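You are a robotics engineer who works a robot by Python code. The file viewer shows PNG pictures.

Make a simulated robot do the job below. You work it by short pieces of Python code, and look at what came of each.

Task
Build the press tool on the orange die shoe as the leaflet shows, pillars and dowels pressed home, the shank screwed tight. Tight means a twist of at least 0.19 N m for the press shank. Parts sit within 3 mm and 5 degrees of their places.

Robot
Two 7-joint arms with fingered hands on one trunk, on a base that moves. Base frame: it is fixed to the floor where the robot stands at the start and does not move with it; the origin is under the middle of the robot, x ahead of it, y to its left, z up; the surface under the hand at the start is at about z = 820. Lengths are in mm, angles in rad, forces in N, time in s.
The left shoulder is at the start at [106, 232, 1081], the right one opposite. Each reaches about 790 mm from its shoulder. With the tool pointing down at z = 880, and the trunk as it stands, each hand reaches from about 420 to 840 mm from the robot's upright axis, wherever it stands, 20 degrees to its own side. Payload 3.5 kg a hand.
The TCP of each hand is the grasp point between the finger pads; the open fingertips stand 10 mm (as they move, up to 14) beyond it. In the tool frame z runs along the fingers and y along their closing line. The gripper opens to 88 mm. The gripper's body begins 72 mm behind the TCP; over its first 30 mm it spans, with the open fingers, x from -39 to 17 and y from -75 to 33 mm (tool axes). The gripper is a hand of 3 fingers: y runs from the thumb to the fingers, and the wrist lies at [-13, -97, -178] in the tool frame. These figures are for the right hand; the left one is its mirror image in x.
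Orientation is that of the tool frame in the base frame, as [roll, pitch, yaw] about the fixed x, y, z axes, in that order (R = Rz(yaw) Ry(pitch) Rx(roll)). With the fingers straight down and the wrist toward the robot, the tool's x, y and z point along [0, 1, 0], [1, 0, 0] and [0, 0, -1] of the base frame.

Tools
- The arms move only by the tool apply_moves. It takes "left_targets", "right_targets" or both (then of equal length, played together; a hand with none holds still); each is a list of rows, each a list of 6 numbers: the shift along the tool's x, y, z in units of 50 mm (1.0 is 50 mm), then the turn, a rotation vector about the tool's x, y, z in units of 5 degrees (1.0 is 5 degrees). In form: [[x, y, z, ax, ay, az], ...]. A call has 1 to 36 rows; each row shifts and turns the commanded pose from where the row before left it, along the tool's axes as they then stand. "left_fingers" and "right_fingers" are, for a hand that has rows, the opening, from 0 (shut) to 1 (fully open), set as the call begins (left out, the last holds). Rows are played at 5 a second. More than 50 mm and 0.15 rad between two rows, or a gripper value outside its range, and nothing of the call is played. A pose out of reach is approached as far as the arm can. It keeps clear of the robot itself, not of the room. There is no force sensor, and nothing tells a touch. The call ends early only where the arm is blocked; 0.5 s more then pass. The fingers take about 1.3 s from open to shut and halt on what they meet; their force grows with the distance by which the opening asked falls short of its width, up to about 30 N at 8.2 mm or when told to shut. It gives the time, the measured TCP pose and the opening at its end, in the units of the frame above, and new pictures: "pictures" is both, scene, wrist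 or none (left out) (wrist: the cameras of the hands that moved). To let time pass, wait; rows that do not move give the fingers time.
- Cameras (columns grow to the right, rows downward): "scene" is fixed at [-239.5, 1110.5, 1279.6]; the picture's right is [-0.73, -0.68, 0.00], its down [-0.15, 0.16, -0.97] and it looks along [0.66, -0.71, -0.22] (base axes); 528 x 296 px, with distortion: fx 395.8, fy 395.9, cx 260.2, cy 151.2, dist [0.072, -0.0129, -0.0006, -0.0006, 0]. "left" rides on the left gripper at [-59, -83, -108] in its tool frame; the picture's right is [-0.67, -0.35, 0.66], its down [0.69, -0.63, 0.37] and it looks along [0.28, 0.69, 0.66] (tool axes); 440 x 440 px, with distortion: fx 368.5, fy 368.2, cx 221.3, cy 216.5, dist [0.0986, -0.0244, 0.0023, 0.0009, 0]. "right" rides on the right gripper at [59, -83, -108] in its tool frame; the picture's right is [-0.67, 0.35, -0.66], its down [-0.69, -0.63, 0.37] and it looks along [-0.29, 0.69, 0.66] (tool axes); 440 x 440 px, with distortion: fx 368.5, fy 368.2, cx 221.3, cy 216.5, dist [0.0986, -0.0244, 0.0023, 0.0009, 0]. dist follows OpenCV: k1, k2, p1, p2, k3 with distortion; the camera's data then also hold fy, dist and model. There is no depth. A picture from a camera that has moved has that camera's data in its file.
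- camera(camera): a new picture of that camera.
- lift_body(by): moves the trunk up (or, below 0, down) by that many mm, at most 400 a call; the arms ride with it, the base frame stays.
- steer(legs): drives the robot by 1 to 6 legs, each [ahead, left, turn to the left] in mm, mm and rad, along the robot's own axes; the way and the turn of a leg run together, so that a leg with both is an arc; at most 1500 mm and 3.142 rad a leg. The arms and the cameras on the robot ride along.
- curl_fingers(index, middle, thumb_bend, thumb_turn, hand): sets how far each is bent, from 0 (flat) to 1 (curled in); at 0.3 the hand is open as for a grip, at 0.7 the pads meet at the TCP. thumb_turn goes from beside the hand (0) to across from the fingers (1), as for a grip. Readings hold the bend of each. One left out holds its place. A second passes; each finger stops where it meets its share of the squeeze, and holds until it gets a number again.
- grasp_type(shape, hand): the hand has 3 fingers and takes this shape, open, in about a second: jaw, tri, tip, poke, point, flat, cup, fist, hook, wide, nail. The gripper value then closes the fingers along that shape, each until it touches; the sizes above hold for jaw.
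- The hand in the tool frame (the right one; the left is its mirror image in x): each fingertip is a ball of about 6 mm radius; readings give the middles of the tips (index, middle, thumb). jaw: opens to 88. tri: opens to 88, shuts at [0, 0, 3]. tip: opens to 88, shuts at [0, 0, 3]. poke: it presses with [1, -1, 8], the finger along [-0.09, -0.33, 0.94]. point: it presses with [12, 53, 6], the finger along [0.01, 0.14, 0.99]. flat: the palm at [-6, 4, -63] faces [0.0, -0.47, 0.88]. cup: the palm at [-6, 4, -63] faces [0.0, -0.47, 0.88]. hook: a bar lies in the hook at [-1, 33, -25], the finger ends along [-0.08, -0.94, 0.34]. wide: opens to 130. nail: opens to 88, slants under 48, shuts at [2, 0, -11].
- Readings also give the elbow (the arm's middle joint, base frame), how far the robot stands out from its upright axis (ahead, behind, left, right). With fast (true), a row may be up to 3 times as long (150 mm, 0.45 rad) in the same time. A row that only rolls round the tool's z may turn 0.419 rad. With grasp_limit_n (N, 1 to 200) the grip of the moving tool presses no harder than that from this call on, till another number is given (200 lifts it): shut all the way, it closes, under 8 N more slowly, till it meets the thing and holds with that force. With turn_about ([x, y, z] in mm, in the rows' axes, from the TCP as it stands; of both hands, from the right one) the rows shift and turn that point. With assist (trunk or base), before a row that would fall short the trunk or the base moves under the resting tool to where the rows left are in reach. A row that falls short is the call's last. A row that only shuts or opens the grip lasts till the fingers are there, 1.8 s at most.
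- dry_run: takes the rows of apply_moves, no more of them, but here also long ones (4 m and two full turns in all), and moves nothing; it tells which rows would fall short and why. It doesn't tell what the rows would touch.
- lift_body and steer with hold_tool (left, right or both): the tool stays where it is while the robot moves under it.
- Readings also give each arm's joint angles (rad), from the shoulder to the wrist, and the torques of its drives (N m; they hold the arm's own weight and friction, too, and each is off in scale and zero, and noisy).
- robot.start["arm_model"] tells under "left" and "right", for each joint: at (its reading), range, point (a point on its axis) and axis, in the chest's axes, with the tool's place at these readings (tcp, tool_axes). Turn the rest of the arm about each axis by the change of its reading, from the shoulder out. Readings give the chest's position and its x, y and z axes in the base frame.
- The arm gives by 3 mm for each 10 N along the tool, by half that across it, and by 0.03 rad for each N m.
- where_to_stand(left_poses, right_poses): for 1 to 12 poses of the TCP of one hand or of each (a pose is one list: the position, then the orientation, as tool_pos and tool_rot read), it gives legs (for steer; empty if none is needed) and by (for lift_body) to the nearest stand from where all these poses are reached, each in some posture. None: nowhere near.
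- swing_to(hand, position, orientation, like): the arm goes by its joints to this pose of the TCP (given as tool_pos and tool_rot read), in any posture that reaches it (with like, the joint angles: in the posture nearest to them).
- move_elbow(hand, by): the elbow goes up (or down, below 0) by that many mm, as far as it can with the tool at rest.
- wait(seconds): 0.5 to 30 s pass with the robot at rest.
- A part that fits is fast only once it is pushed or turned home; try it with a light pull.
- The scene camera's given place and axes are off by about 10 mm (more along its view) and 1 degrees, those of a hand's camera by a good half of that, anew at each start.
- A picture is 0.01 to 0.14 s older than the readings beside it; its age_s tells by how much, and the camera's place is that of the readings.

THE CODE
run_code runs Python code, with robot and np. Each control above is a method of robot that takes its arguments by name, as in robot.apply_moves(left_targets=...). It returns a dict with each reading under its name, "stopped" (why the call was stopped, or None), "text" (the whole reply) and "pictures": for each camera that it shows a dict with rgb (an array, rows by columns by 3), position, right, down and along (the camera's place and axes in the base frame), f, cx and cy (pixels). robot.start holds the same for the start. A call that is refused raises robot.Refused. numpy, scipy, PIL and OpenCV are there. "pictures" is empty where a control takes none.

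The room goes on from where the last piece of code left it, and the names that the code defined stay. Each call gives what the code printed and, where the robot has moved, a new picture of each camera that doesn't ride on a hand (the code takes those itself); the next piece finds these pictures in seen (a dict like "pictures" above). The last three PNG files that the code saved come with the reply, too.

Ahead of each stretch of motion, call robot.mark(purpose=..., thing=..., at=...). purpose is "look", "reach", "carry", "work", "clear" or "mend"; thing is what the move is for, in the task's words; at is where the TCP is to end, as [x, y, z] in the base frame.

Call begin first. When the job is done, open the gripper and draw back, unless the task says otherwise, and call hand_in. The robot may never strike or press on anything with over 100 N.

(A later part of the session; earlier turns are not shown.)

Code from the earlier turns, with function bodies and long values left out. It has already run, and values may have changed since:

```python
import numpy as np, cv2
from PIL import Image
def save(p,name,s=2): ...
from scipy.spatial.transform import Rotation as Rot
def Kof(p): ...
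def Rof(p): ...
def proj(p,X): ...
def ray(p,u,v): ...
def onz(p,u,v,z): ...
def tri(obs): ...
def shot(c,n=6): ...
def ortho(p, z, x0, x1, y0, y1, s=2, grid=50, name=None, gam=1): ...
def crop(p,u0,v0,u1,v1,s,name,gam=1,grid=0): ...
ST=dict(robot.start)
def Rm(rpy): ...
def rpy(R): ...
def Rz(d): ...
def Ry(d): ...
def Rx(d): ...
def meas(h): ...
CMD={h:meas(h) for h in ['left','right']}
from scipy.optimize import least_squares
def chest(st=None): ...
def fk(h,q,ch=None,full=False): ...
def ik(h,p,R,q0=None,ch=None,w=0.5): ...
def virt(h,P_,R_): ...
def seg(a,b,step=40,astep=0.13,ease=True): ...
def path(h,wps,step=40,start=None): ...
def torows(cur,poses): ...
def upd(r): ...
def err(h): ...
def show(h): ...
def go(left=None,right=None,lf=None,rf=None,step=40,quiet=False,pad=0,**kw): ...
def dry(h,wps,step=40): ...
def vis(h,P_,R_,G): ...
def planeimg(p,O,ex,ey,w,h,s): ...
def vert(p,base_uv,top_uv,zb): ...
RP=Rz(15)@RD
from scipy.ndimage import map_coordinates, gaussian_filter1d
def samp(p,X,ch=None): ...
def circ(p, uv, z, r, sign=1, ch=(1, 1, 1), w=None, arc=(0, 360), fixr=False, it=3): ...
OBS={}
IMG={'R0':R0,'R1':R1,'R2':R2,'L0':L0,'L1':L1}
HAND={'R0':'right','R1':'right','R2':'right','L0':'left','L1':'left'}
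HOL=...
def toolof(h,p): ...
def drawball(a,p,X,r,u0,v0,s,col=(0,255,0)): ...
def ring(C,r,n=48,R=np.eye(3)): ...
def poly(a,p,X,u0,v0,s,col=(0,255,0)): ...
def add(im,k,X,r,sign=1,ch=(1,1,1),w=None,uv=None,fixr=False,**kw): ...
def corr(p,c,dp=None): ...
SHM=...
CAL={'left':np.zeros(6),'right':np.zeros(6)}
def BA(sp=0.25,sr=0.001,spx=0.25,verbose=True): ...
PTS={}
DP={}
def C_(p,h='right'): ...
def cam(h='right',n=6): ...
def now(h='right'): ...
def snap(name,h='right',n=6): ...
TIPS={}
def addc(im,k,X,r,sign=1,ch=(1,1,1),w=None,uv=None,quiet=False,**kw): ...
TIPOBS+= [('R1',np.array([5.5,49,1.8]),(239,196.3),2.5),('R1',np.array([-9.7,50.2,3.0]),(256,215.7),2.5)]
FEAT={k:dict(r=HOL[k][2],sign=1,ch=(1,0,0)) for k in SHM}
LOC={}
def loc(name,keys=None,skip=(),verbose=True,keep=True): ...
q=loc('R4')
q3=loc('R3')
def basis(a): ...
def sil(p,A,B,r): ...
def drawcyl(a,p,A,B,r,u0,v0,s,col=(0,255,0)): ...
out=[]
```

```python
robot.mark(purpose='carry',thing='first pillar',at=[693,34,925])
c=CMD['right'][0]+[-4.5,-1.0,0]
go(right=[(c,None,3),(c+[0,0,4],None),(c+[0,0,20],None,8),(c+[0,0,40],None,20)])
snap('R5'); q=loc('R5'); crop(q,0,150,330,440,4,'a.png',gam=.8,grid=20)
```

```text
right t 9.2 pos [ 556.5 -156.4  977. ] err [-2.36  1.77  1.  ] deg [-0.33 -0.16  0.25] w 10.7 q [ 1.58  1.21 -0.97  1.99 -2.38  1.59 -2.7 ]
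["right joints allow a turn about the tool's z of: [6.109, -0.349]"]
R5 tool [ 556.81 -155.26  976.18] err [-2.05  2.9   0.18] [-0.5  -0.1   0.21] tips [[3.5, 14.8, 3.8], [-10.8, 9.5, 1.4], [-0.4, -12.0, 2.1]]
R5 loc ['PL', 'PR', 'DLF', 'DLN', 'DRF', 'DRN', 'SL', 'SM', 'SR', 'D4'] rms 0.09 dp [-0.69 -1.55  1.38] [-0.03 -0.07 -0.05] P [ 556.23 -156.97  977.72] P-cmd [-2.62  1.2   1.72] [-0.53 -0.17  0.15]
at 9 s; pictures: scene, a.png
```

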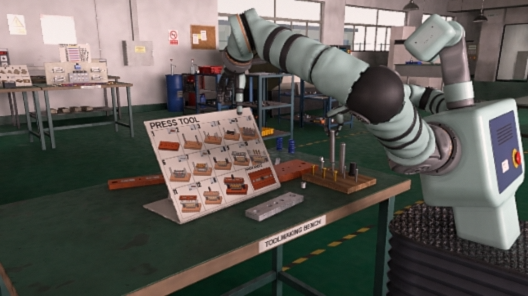

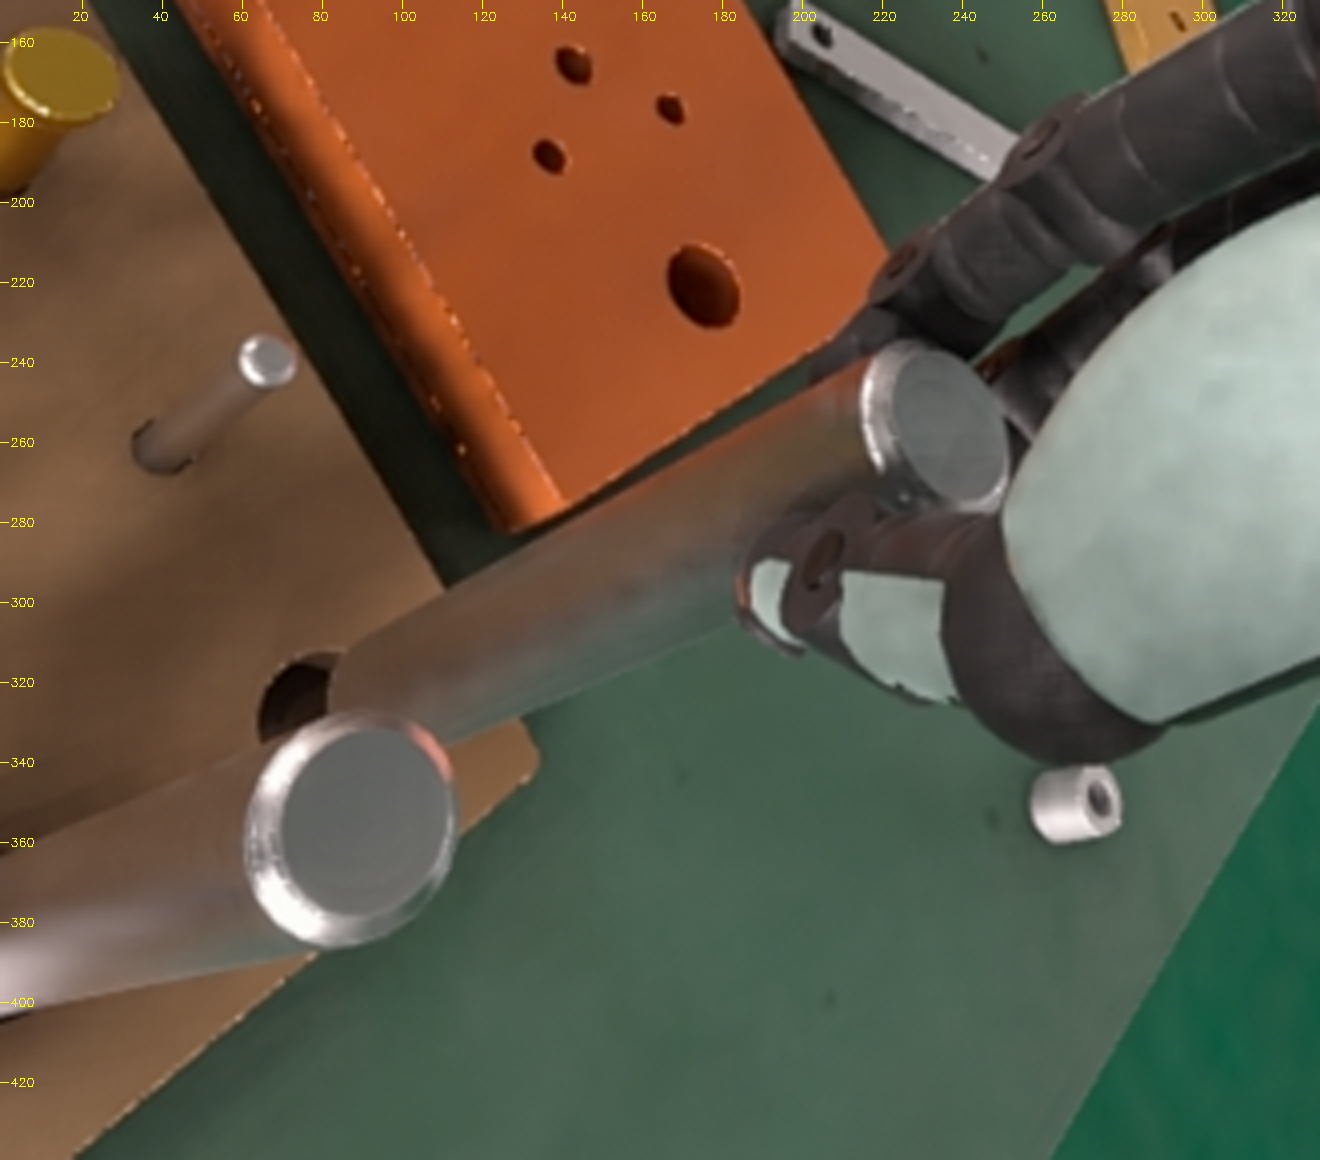

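```python
def edgefit(p,model,x0,prior,sig=0.35,ws=(4,2.5,1.5,1.2),thr=4,scale=None):
    # model(x)-> list of 3D polylines ; prior(x)-> residuals
    im=p['rgb'].astype(float); x=np.array(x0,float)
    for w in ws:
        cur=[proj(p,c) for c in model(x)]; U=np.vstack(cur); T=np.vstack([np.gradient(c,axis=0) for c in cur]); T/=np.linalg.norm(T,axis=1)[:,None]+1e-9; N=T[:,::-1]*[1,-1]
        ss=np.arange(-w-1,w+1.01,0.25); I=0
        for o in(-0.7,0,0.7):
            Q=U[:,None]+N[:,None]*ss[None,:,None]+o*T[:,None]
            I=I+np.stack([map_coordinates(im[...,c],[Q[...,1],Q[...,0]],order=3,mode='nearest') for c in range(3)],2)/3
        g=np.linalg.norm(np.gradient(gaussian_filter1d(I,1.2,axis=1,mode='nearest'),axis=1),axis=2)*4
        gw=g*np.exp(-0.5*(ss/(w*1.2))**2); j=gw[:,4:-4].argmax(1)+4; ii=np.arange(len(U))
        a,b,c=g[ii,j-1],g[ii,j],g[ii,j+1]; dn=a-2*b+c
        off=ss[j]+0.25*np.clip(0.5*(a-c)/np.where(abs(dn)>1e-9,dn,1),-2,2)
        ok=(b>thr)&(j>4)&(j<len(ss)-5)&(U>1).all(1)&(U<438).all(1); E=U+N*off[:,None]
        f=lambda y:np.r_[(((proj(p,np.vstack(model(y)))-E)*N).sum(1)/sig)[ok],prior(y)]
        s=least_squares(f,x,loss='cauchy',f_scale=1.5,x_scale='jac'); x=s.x
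    sd=np.sqrt(np.diag(np.linalg.pinv(s.jac.T@s.jac)))
    return x,sd,E[ok],np.median(abs(s.fun[:ok.sum()]))*sig
def overlay(p,curves,box,s,E=None,name='a.png',gam=.7,extra=()):
    a=crop(p,*box,s,None,gam=gam,grid=20)
    for c in curves: poly(a,p,c,box[0],box[1],s)
    for c in extra: poly(a,p,c,box[0],box[1],s,(0,255,255))
    if E is not None:
        for e in E: cv2.circle(a,(int((e[0]-box[0]+.5)*s),int((e[1]-box[1]+.5)*s)),1,(255,0,0),-1)
    if name: Image.fromarray(a).save(name)
    return a
def arc(p,C,ax,r,a0,a1,n=16):
    # angle 0 faces the camera
    ax=ax/np.linalg.norm(ax); v=p['position']-C; v=v-ax*(v@ax); v/=np.linalg.norm(v); w=np.cross(ax,v); an=np.radians(np.linspace(a0,a1,n))
    return C+r*(np.cos(an)[:,None]*v+np.sin(an)[:,None]*w)
def pinpose(p,x):
    # x: top centre (tool), slopes (tool), length
    T=p['P']+p['R']@x[:3]; d=np.array([x[3],x[4],1.]); d=p['R']@d/np.linalg.norm(d); return T,T+d*x[5],-d
def pinmodel(p,r,ch,s0=(0.15,0.95),s1=(0.4,0.9),top=(0,360),bot=(-80,80),chb=None):
    chb=ch if chb is None else chb
    def m(x):
        T,B,ax=pinpose(p,x); o=sil(p,B,T,r); cs=[]
        for oo,s in zip(o,(s0,s1)):
            if s: cs.append(T+oo+np.linspace(*s,24)[:,None]*(B-T))
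        if top: cs.append(arc(p,T,ax,r-ch,*top,30))
        if bot: cs.append(arc(p,B+ax*chb,ax,r,*bot))
        return cs
    return m
m=pinmodel(q,10,2,s0=(0.35,0.85),s1=(0.1,0.95),top=(-180,180),bot=(-85,0))
x0=np.array([-0.3,5.3,-11.6,0,-0.04,125])
x,sd,E,e=edgefit(q,m,x0,lambda x:np.r_[(x[2]+11.6)/1.0,(x[5]-125)/5]); print(x,sd,e,pinpose(q,x))
overlay(q,m(x),(50,220,270,350),6,E)
```

```text
[  0.41   5.15 -13.05  -0.01  -0.04 123.87] [0.2  0.38 0.37 0.   0.   1.07] 0.16595440445747464 (array([ 561.  , -155.22,  990.81]), array([ 557.86, -158.04,  867.01]), array([0.03, 0.02, 1.  ]))
at 9 s; pictures: a.png
```

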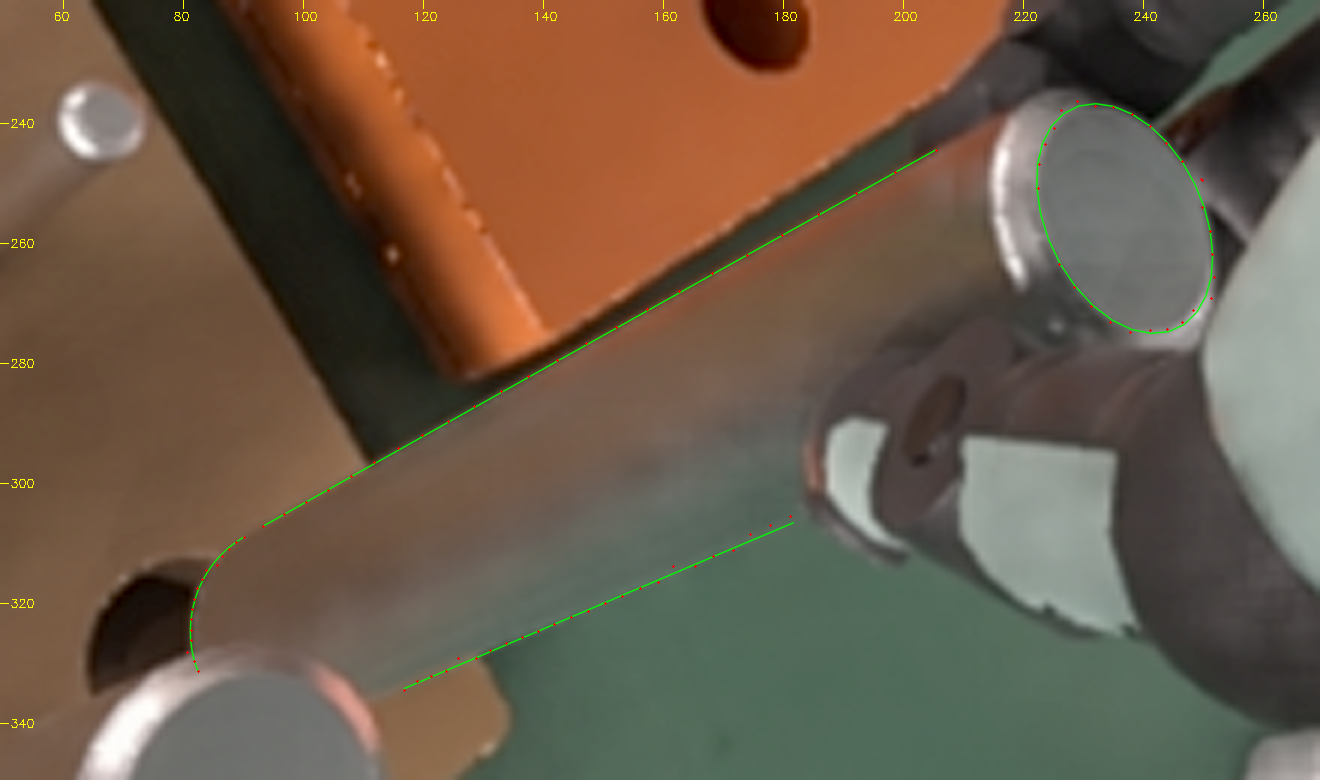

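```python
def align(a,b):
    v=np.cross(a,b); s=np.linalg.norm(v); return np.eye(3) if s<1e-9 else Rot.from_rotvec(v/s*np.arctan2(s,a@b)).as_matrix()
def place(p,h,foot,ax,target,R=None):
    # move command so that the point 'foot' of the held part goes to target and 'ax' becomes vertical
    dR=align(ax,np.array([0,0,1.])) if R is None else R
    return np.array(target)+dR@(CMD[h][0]-foot), dR@CMD[h][1]
T,B,ax=pinpose(q,x); PX=x
P_,R_=place(q,'right',B,ax,PTS['PL']+[0,0,8])
go(right=[(CMD['right'][0]+[30,15,20],None,30),(P_+[-10,-14,32],R_,42),(P_,R_,18)])
snap('R6'); q=loc('R6')
m=pinmodel(q,10,2,s0=(0.35,0.92),s1=(0.1,0.92),top=(-180,180),bot=(-85,85))
pp=lambda x:np.r_[(x[2]+12.5)/1.0,(x[5]-124)/0.3]
x,sd,E,e=edgefit(q,m,PX,pp); T,B,ax=pinpose(q,x); print(x,sd,e,B,B-PTS['PL'],np.degrees(ax[:2]))
overlay(q,m(x),(0,150,280,400),4.5,E,extra=[ring(PTS['PL'],10)])
```

```text
right t 11.7 pos [692.4  31.5 960. ] err [-0.87  1.9  -1.59] deg [-0.24  0.31  0.12] w 10.7 q [ 1.88  0.49 -1.25  1.05 -2.33  1.34 -2.73]
["right joints allow a turn about the tool's z of: [0.873, -0.175]"]
R6 tool [692.42  30.53 959.84] err [-0.85  0.93 -1.75] [-0.36  0.24  0.26] tips [[7.3, 14.8, 3.0], [-9.6, 7.9, 2.1], [-1.0, -10.9, 1.9]]
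R6 loc ['DLF', 'DLN', 'SL'] rms 0.19 dp [-0.24 -1.02  0.83] [-0.12  0.01  0.  ] P [692.17  29.28 960.71] P-cmd [-1.1  -0.32 -0.88] [-0.48  0.24  0.26]
[  0.74   5.9  -12.31   0.    -0.05 124.23] [0.17 0.32 0.33 0.   0.   0.41] 0.17189665966586684 [694.19  32.68 849.02] [-0.84  0.46  4.38] [ 1.46 -0.65]
at 12 s; pictures: scene, a.png
```

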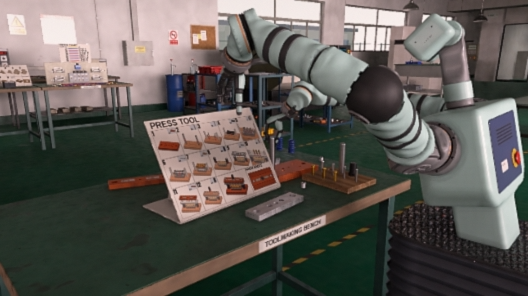

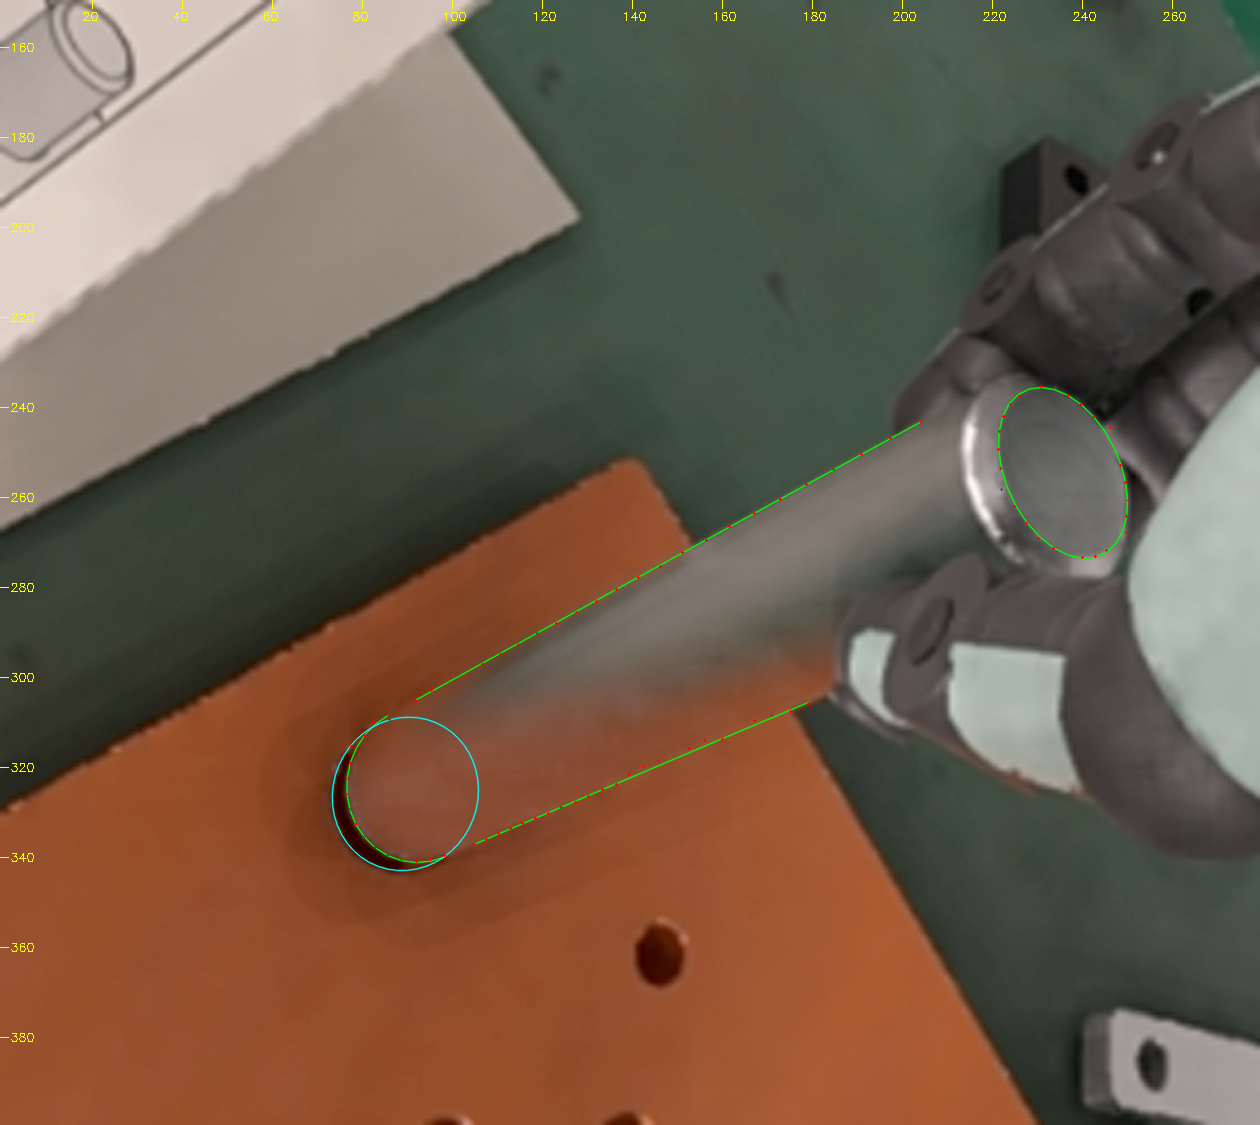

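```python
PX=x
robot.mark(purpose='work',thing='first pillar: press into the die shoe',at=[691,30,945])
P_,R_=place(q,'right',B,ax,PTS['PL']+[0,0,2.5])
print(ST['right_joint torques'])
go(right=[(P_,R_),(P_,R_),(P_-[0,0,12],R_,4)])
print(ST['right_joint torques'])
snap('R7'); q=loc('R7')
m=pinmodel(q,10,2,s0=(0.35,0.85),s1=(0.1,0.85),top=(-180,180),bot=None)
x,sd,E,e=edgefit(q,m,PX,pp); T,B,ax=pinpose(q,x); print(x,sd,e,B,B-PTS['PL'],np.degrees(ax[:2]))
overlay(q,m(x),(0,150,280,400),4.5,E,extra=[ring(PTS['PL'],10)])
```

```text
[22.08, 4.57, 6.28, -0.09, -0.23, -0.66, 0.04]
right t 13.6 pos [691.   29.5 947.8] err [-0.25 -0.92  0.13] deg [-0.27 -0.14  0.21] w 10.6 q [ 1.85  0.5  -1.27  1.1  -2.38  1.32 -2.67]
["right joints allow a turn about the tool's z of: [0.873, -0.175]"]
[22.61, 4.89, 6.07, -0.18, -0.33, -0.66, 0.1]
R7 tool [691.04  30.58 947.03] err [-0.21  0.16 -0.64] [-0.36 -0.04  0.15] tips [[3.1, 14.1, 3.6], [-8.9, 7.0, 2.5], [3.8, -11.8, 2.3]]
R7 loc ['DLF', 'DLN', 'SL'] rms 0.11 dp [-0.27 -1.08  1.04] [-0.12 -0.02  0.02] P [690.83  29.31 948.18] P-cmd [-0.42 -1.11  0.5 ] [-0.48 -0.06  0.16]
[  2.44   5.43 -12.61  -0.01  -0.05 124.  ] [0.15 0.29 0.3  0.   0.   0.3 ] 0.14065910085973424 [695.86  31.94 837.08] [ 0.82 -0.27 -7.56] [-0.53  0.46]
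at 14 s; pictures: scene, a.png
```

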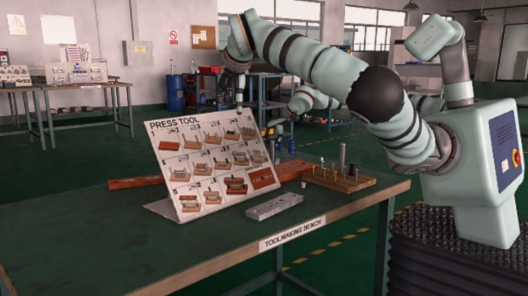

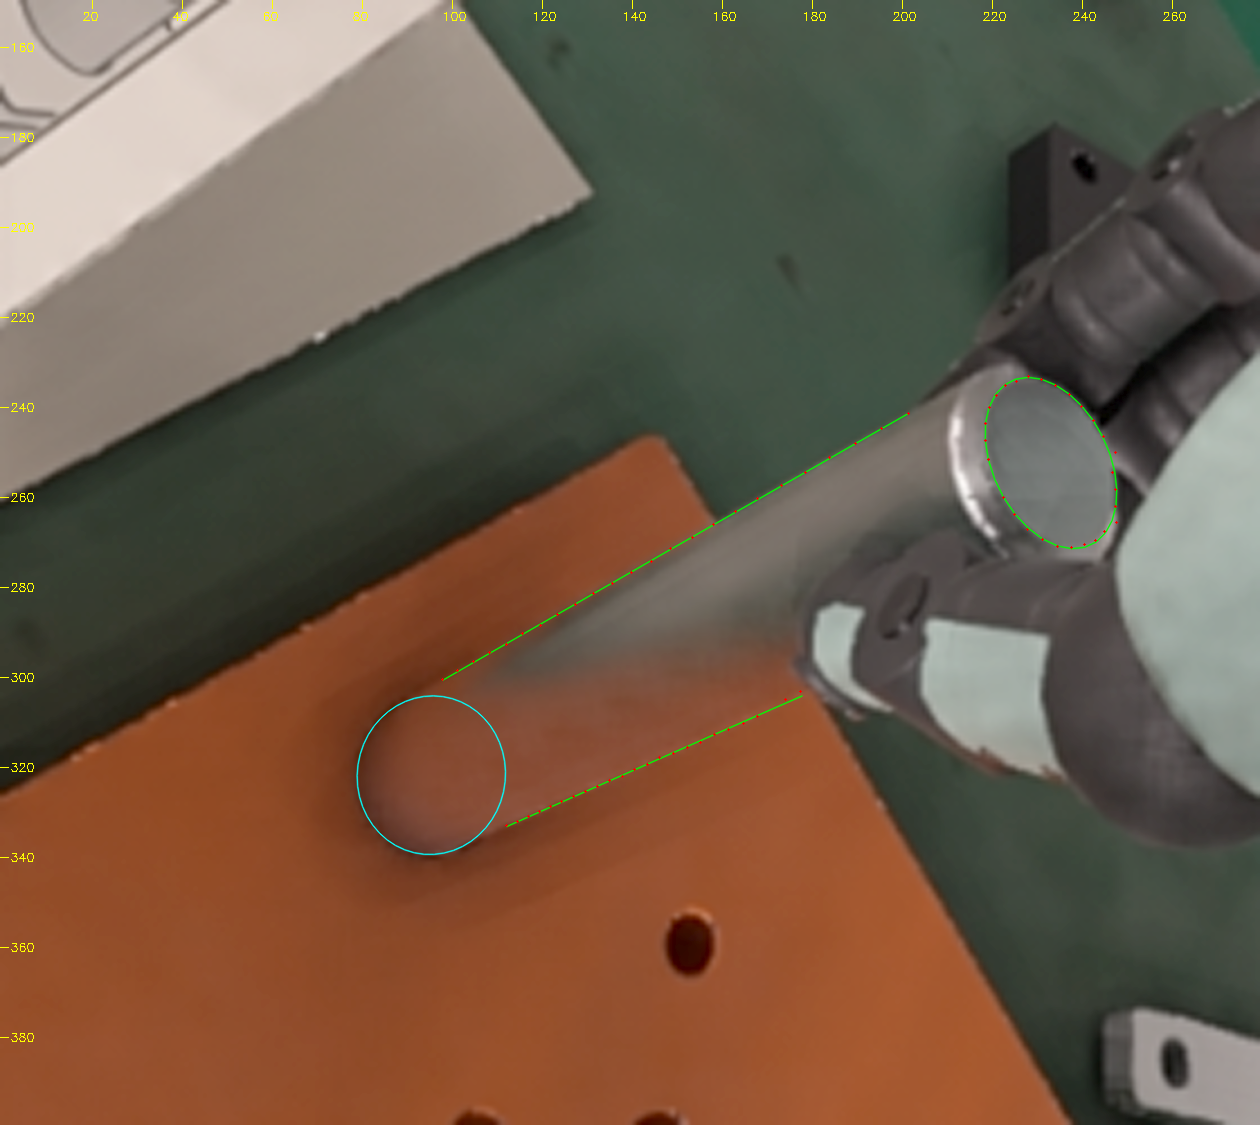

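```python
def jac(h):
    q_=np.array(ST[h+'_joint angles']); P0,R0_=fk(h,q_); J=[]
    for i in range(7):
        d=q_.copy(); d[i]+=1e-4; P1,R1_=fk(h,d); J.append(np.r_[(P1-P0)/1e-4/1000,Rot.from_matrix(R1_@R0_.T).as_rotvec()/1e-4])
    return np.array(J).T
TAU0={}
def tare(h='right'): TAU0[h]=np.array(ST[h+'_joint torques'])
def force(h='right'):
    J=jac(h); dt=np.array(ST[h+'_joint torques'])-TAU0[h]; W=1/np.array([.5,.4,.3,.3,.12,.12,.08])
    F=np.linalg.lstsq(J[:3].T*W[:,None],dt*W,rcond=None)[0]; print('force on thing ~',F.round(1),'dtau',dt); return F
tare(); PX=x
go(right=[(CMD['right'][0]+[0.4,0.3,-16],None)],step=4); force()
snap('R8'); q=loc('R8')
m=pinmodel(q,10,2,s0=(0.35,0.75),s1=(0.1,0.75),top=(-180,180),bot=None)
x,sd,E,e=edgefit(q,m,PX,lambda x:np.r_[(x[2]+12.5)/3.0,(x[5]-124)/0.3]); T,B,ax=pinpose(q,x); print(x,sd,e,T,B-PTS['PL'],np.degrees(ax[:2]))
overlay(q,m(x),(0,150,280,400),4.5,E,extra=[ring(PTS['PL'],10)])
```

```text
right t 15.2 pos [690.2  29.1 934.3] err [-1.45 -1.62  2.63] deg [-0.28 -0.32  0.09] w 10.6 q [ 1.83  0.49 -1.28  1.1  -2.39  1.29 -2.65]
["right joints allow a turn about the tool's z of: [0.873, -0.175]"]
force on thing ~ [ 0.4  2.  -8.9] dtau [-5.59 -2.57 -2.14  0.97  0.53  0.57  0.05]
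R8 tool [690.83  29.22 934.27] err [-0.82 -1.5   2.6 ] [-0.27 -0.26  0.14] tips [[3.1, 14.1, 3.6], [-8.9, 7.0, 2.5], [2.4, -10.4, 2.3]]
R8 loc ['DLF', 'DLN', 'SL'] rms 0.17 dp [-0.06 -0.59  1.21] [-0.07 -0.04  0.05] P [690.86  28.59 935.59] P-cmd [-0.79 -2.13  3.91] [-0.34 -0.29  0.18]
[  1.64   6.18 -12.36  -0.    -0.05 124.  ] [0.17 0.31 0.31 0.   0.   0.3 ] 0.13507167700017936 [695.64  31.62 948.3 ] [  1.64  -0.76 -20.33] [-0.48  0.08]
at 15 s; pictures: scene, a.png
```

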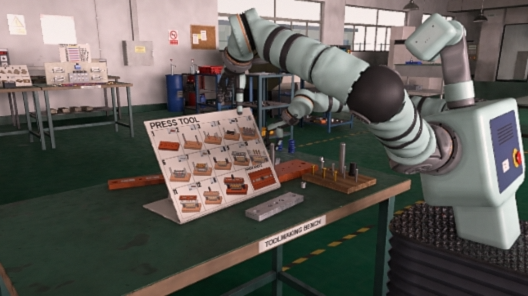

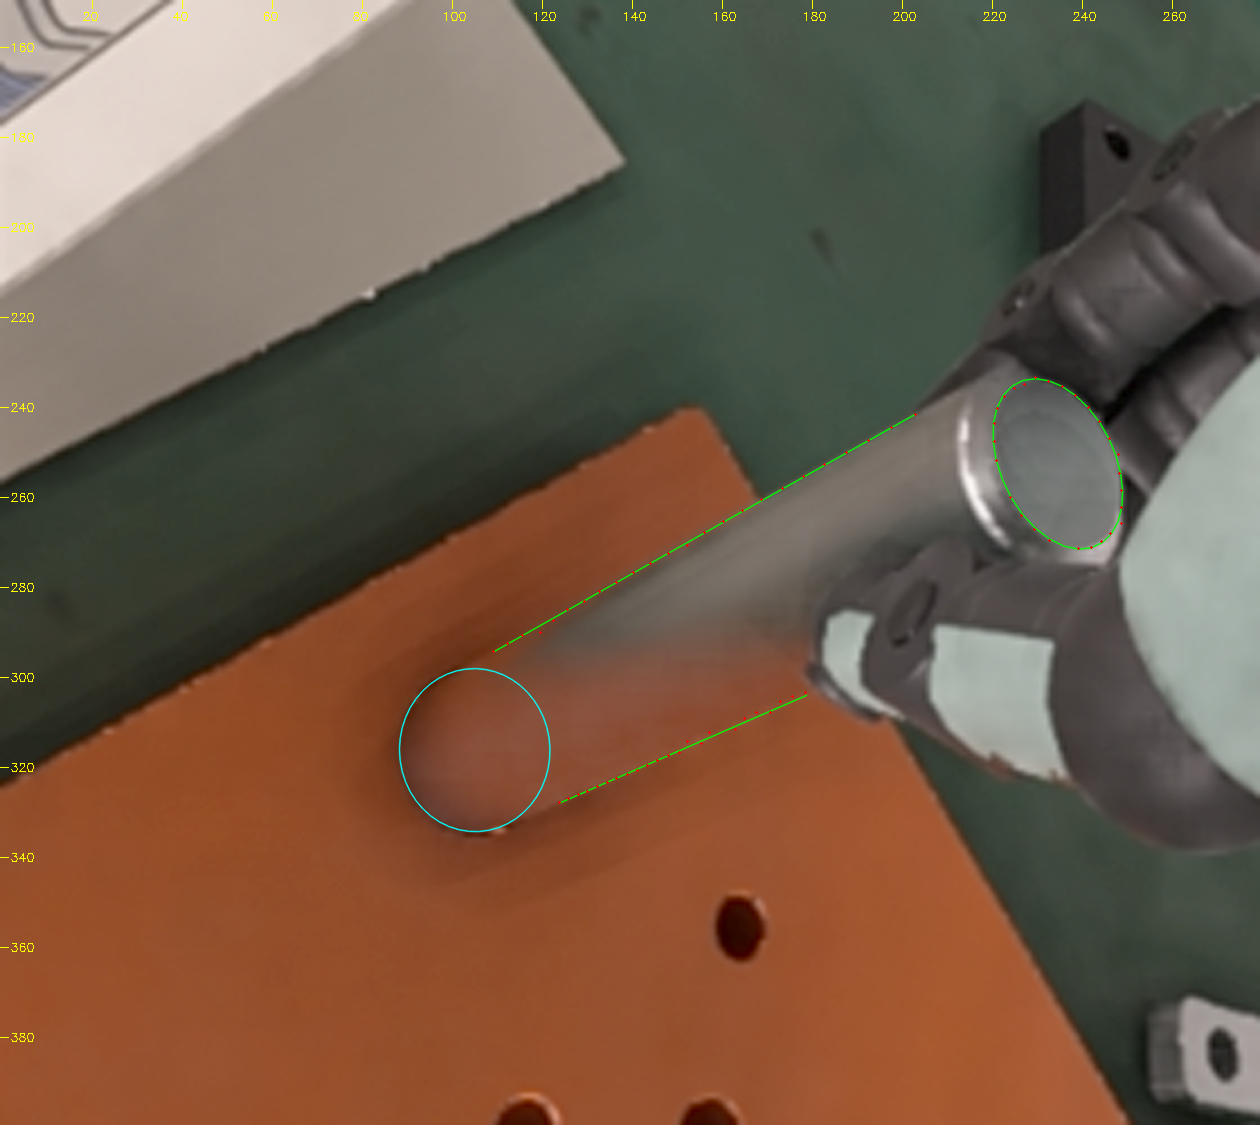

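```python
PX=x
def pilfit(name,PX,zs=3.0,hole='PL',keys=None):
    snap(name); q=loc(name,keys)
    m=pinmodel(q,10,2,s0=(0.35,0.75),s1=(0.1,0.75),top=(-180,180),bot=None)
    x,sd,E,e=edgefit(q,m,PX,lambda x:np.r_[(x[2]-PX[2])/zs,(x[5]-124)/0.3]); T,B,ax=pinpose(q,x); print('x',x,'e',round(e,2),'T',T,'B-hole',B-PTS[hole],np.degrees(ax[:2]))
    overlay(q,m(x),(0,150,280,400),4,E,extra=[ring(PTS[hole],10)]); return q,x
go(right=[(CMD['right'][0]+[0.5,0.8,-7],None)],step=2.5,pad=1); force()
q,x=pilfit('R9',PX)
```

```text
right t 16.4 pos [690.7  30.2 934.4] err [-1.45 -1.32  9.73] deg [-0.2  -0.6  -0.02] w 11.2 q [ 1.83  0.48 -1.28  1.09 -2.4   1.28 -2.65]
["right joints allow a turn about the tool's z of: [1.047, -0.175]"]
force on thing ~ [  1.9   6.5 -21.7] dtau [-13.32  -6.87  -4.74   2.08   1.52   1.05   0.01]
R9 tool [691.88  29.09 934.6 ] err [-0.27 -2.42  9.92] [-0.3  -0.59  0.04] tips [[3.1, 14.1, 3.6], [-10.0, 7.8, 0.9], [2.4, -10.4, 2.3]]
R9 loc ['DLF', 'DLN', 'SL'] rms 0.14 dp [-1.07 -0.06  0.54] [ 0.    0.02 -0.02] P [690.77  29.01 935.1 ] P-cmd [-1.38 -2.51 10.43] [-0.3  -0.57  0.02]
x [  1.59   5.87 -13.49  -0.    -0.06 124.  ] e 0.12 T [695.13  31.87 948.94] B-hole [  0.85  -0.54 -19.69] [-0.35  0.09]
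at 16 s; pictures: scene, a.png
```

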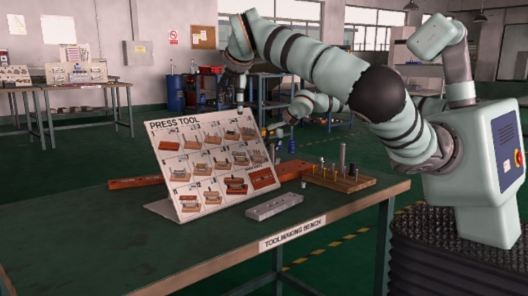

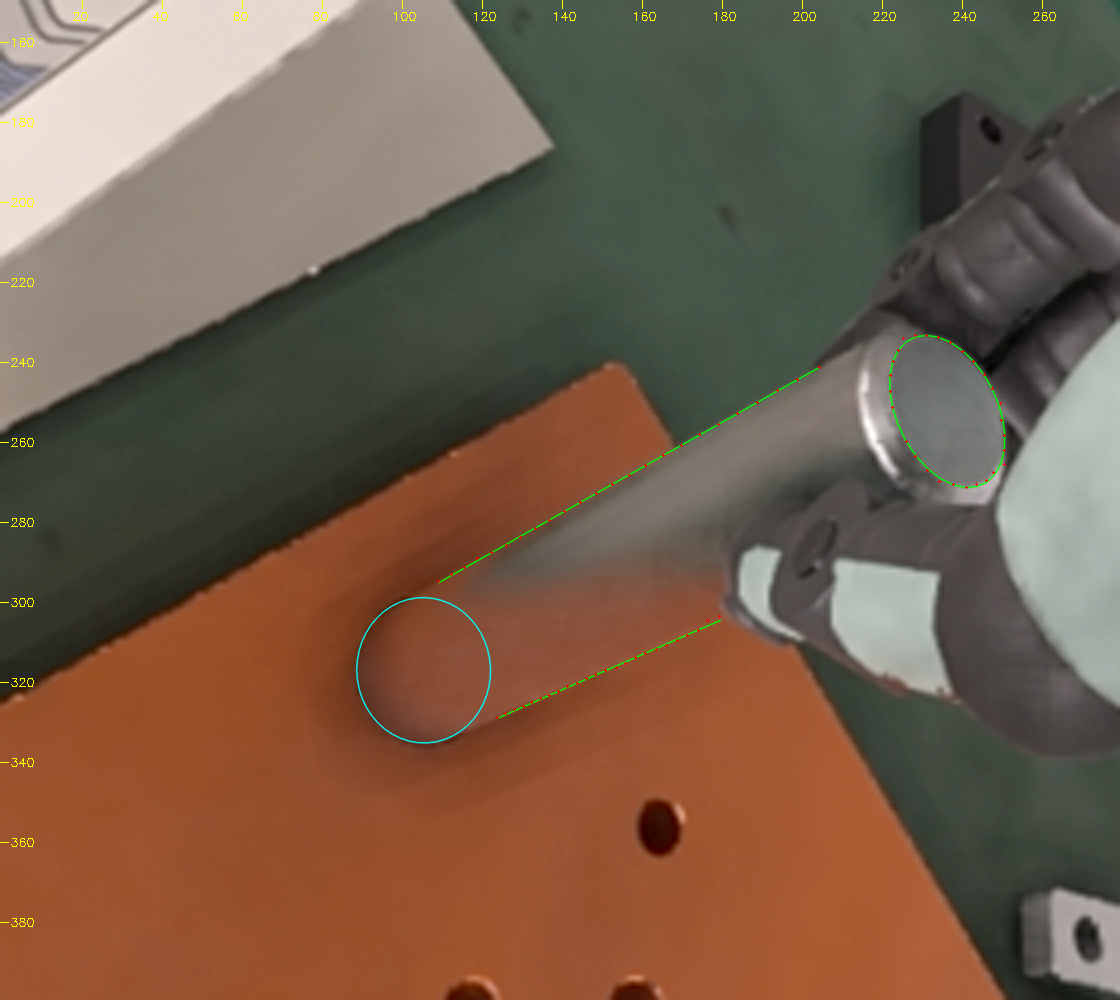

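```python
PX=x
robot.mark(purpose='work',thing='first pillar: light pull to check the fit',at=[691,29,936])
go(right=[(CMD['right'][0]+[-1.0,-1.5,14],None)],step=5,pad=1); force()
q,x=pilfit('R10',PX)
```

```text
right t 17.5 pos [690.4  29.5 935.2] err [-0.75 -0.52 -3.47] deg [-0.33  0.08  0.09] w 10.4 q [ 1.84  0.5  -1.28  1.11 -2.38  1.3  -2.65]
["right joints allow a turn about the tool's z of: [1.047, -0.175]"]
force on thing ~ [3.5 1.5 5.5] dtau [ 3.94  1.52  1.74 -0.55 -0.62 -1.    0.21]
R10 tool [690.91  30.37 935.91] err [-0.24  0.35 -2.76] [-0.34  0.08  0.12] tips [[5.6, 14.4, 2.8], [-9.2, 6.2, 2.1], [3.1, -10.4, 2.1]]
R10 loc ['DLF', 'DLN', 'SL'] rms 0.18 dp [-0.21 -1.51  0.82] [-0.13  0.02  0.01] P [690.68  28.63 936.77] P-cmd [-0.47 -1.39 -1.9 ] [-0.47  0.1   0.13]
x [  2.23   5.62 -12.43  -0.    -0.05 124.  ] e 0.12 T [694.84  32.11 949.48] B-hole [  1.03  -0.34 -19.15] [-0.57  0.11]
at 18 s; pictures: scene, a.png
```

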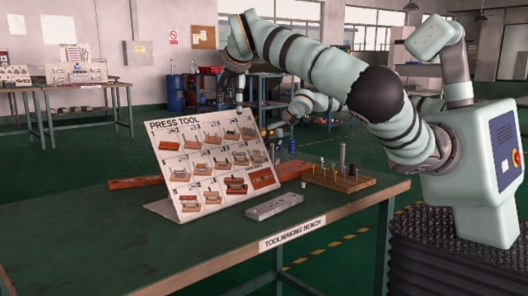

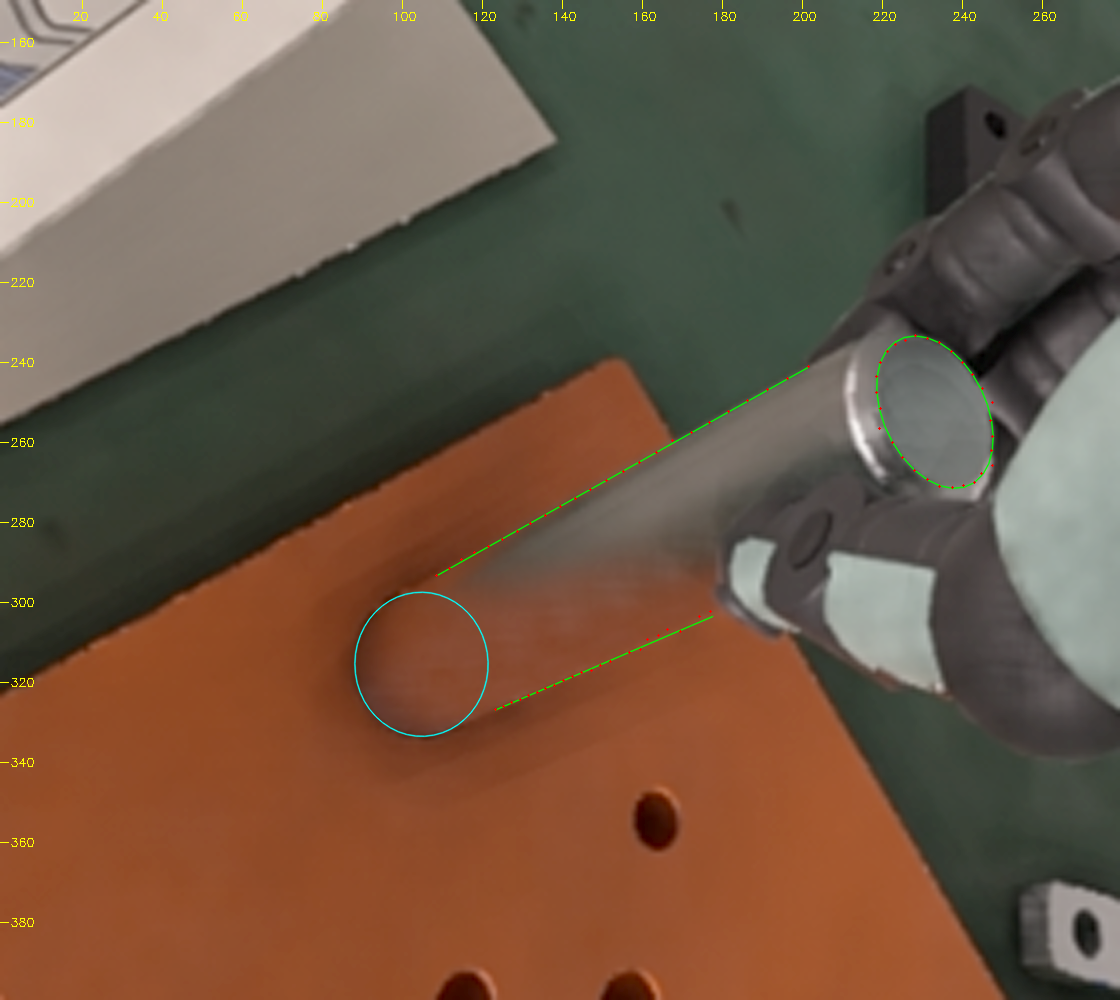

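```python
for qq in (q3,LOC['R4'],LOC['R5']):
    u,C,r,e=circ(qq,proj(qq,PTS['T1']+[1.3,0,0])[0],948.3,8.05,sign=0,w=.7); print(C,r,e)
T1=C
robot.mark(purpose='clear',thing='first pillar',at=[690,29,975])
c=CMD['right'][0]
go(right=[(c-[0,0,2.5],None),(c-[0,0,2.5],None),(c-[0,0,2.5],None),(c+[0,0,36],None,20)],rf=0.45,quiet=True)
RPc=Rx(0.5)@RP
g=T1-RP@np.array([-0.7,3.5,0]); g[2]=935
robot.mark(purpose='reach',thing='second pillar',at=g.tolist())
go(right=[(g+[8,8,42],RPc,45),(g+[0,0,28],RPc)])
snap('R11'); q=loc('R11'); u,C,r,e=circ(q,proj(q,T1)[0],948.3,8.05,sign=0,w=.7,arc=(0,180)); print(C,r,e)
overlay(q,[ring(T1,8)],(0,0,440,440),2.5)
```

```text
[ 512.2  -153.52  948.3 ] 8.027155102237906 0.07994843395509221
[ 512.27 -153.53  948.3 ] 8.060421904929136 0.15695698145683235
[ 512.23 -153.42  948.3 ] 8.0246195398791 0.09623770701535328
["right joints allow a turn about the tool's z of: [0.873, -0.175]"]
right t 20.9 pos [ 506.8 -153.   963.4] err [-1.87  0.65  0.4 ] deg [-0.1  -0.17  0.08] w 40.3 q [ 1.71  1.33 -1.19  2.2  -2.33  1.46 -2.46]
["right joints allow a turn about the tool's z of: [6.109, -0.349]"]
R11 tool [ 509.01 -152.31  964.18] err [0.35 1.34 1.18] [-0.3  -0.    0.14] tips [[5.2, 25.5, 2.6], [-8.5, 26.0, 3.0], [0.0, -26.9, 2.6]]
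R11 loc ['PR', 'DLF', 'DLN', 'DRF', 'DRN', 'SL', 'SM', 'SR', 'D3', 'D4'] rms 0.14 dp [-1.44 -1.92 -0.45] [-0.01 -0.12 -0.09] P [ 507.75 -154.41  963.94] P-cmd [-0.92 -0.76  0.94] [-0.31 -0.12  0.05]
[ 512.08 -154.35  948.3 ] 8.681430467445715 0.18626901340959012
at 21 s; pictures: scene, a.png
```

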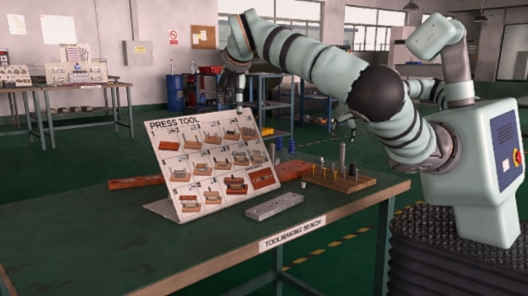

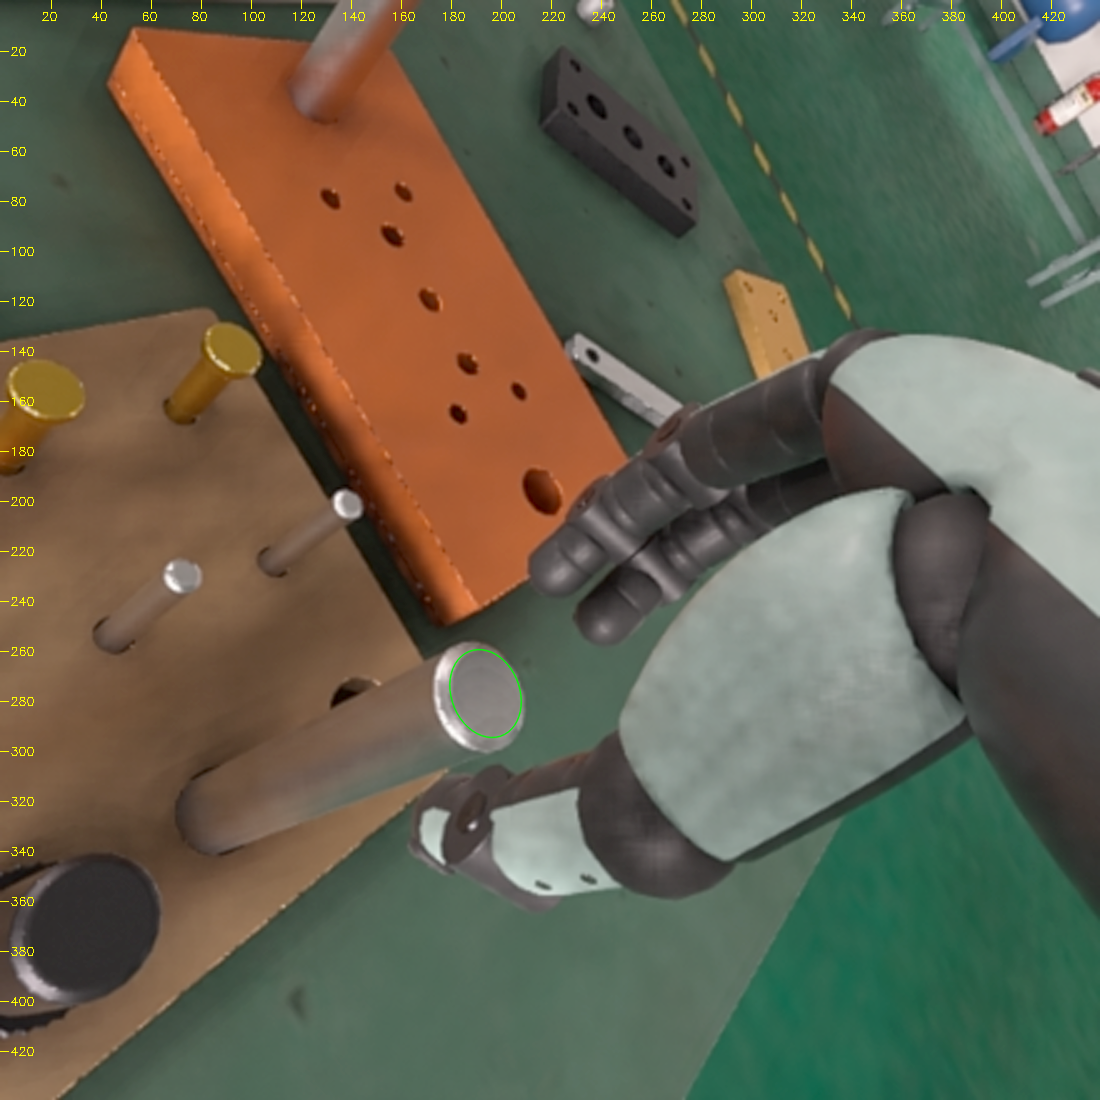

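```python
del FEAT['PL']
g2=g+[0.9,0.7,-0.9]
go(right=[(g2,RPc)],step=15,quiet=True)
go(right=[(g2,RPc)],rf=0,grasp_limit_n=18,pad=2)
snap('R12'); q=loc('R12'); u,C,r,e=circ(q,proj(q,T1)[0],948.3,8.05,sign=0,w=1.5); print(C-T1,r,e)
robot.mark(purpose='carry',thing='second pillar',at=[675,-137,935])
go(right=[(g2+[0,0,14],None,7),(g2+[0,0,36],None,22)])
snap('R13'); q=loc('R13')
m=pinmodel(q,10,2,s0=(0.35,0.92),s1=(0.1,0.92),top=(-180,180),bot=(-85,85))
x,sd,E,e=edgefit(q,m,[-0.7,3.5,-13.3,0,0,124],lambda x:np.r_[(x[2]+13.3)/1.0,(x[5]-124)/0.3],ws=(6,4,2.5,1.5,1.2)); T,B,ax=pinpose(q,x); print(x,sd,e,B,np.degrees(ax[:2]))
overlay(q,m(x),(0,150,280,400),4.5,E)
```

```text
["right joints allow a turn about the tool's z of: [5.934, -0.524]"]
right t 24.4 pos [ 508.8 -153.3  935.1] err [-0.77 -0.35  1.  ] deg [-0.13 -0.05  0.08] w 11.9 q [ 1.65  1.31 -1.22  2.21 -2.4   1.42 -2.41]
["right joints allow a turn about the tool's z of: [5.934, -0.524]"]
R12 tool [ 508.78 -152.9   934.41] err [-0.79  0.04  0.31] [-0.31  0.11  0.09] tips [[6.1, 14.7, 2.9], [-9.6, 10.0, 2.9], [-0.1, -11.9, 1.6]]
R12 loc ['PR', 'DLF', 'DLN', 'DRF', 'DRN', 'SL', 'SM', 'D3', 'D4'] rms 0.14 dp [ 0.16 -0.39  0.35] [-0.08 -0.11 -0.01] P [ 509.15 -153.46  935.  ] P-cmd [-0.41 -0.51  0.9 ] [-0.39 -0.01  0.08]
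[-0.59  1.18  0.  ] 8.435353389912649 0.4684610015003714
right t 25.5 pos [ 508.6 -154.   970.3] err [-0.97 -1.05  0.2 ] deg [-0.13 -0.05  0.08] w 11.4 q [ 1.73  1.33 -1.18  2.19 -2.31  1.47 -2.48]
["right joints allow a turn about the tool's z of: [6.109, -0.349]"]
R13 tool [ 508.79 -153.04  970.61] err [-0.78 -0.09  0.51] [-0.31  0.05  0.08] tips [[6.1, 14.7, 2.9], [-10.1, 9.1, 2.6], [-0.1, -11.9, 1.6]]
R13 loc ['PR', 'DLF', 'DLN', 'DRF', 'DRN', 'SL', 'SM', 'SR', 'D3', 'D4'] rms 0.09 dp [-1.04 -0.83  0.49] [-0.02 -0.14 -0.02] P [ 508.01 -153.94  971.36] P-cmd [-1.56 -1.    1.26] [-0.34 -0.09  0.06]
[  0.63   5.64 -13.52  -0.02  -0.01 128.77] [0.18 0.32 0.31 0.   0.   1.14] 0.1388824384677871 [ 513.18 -154.11  856.15] [0.04 0.98]
at 25 s; pictures: scene, a.png
```

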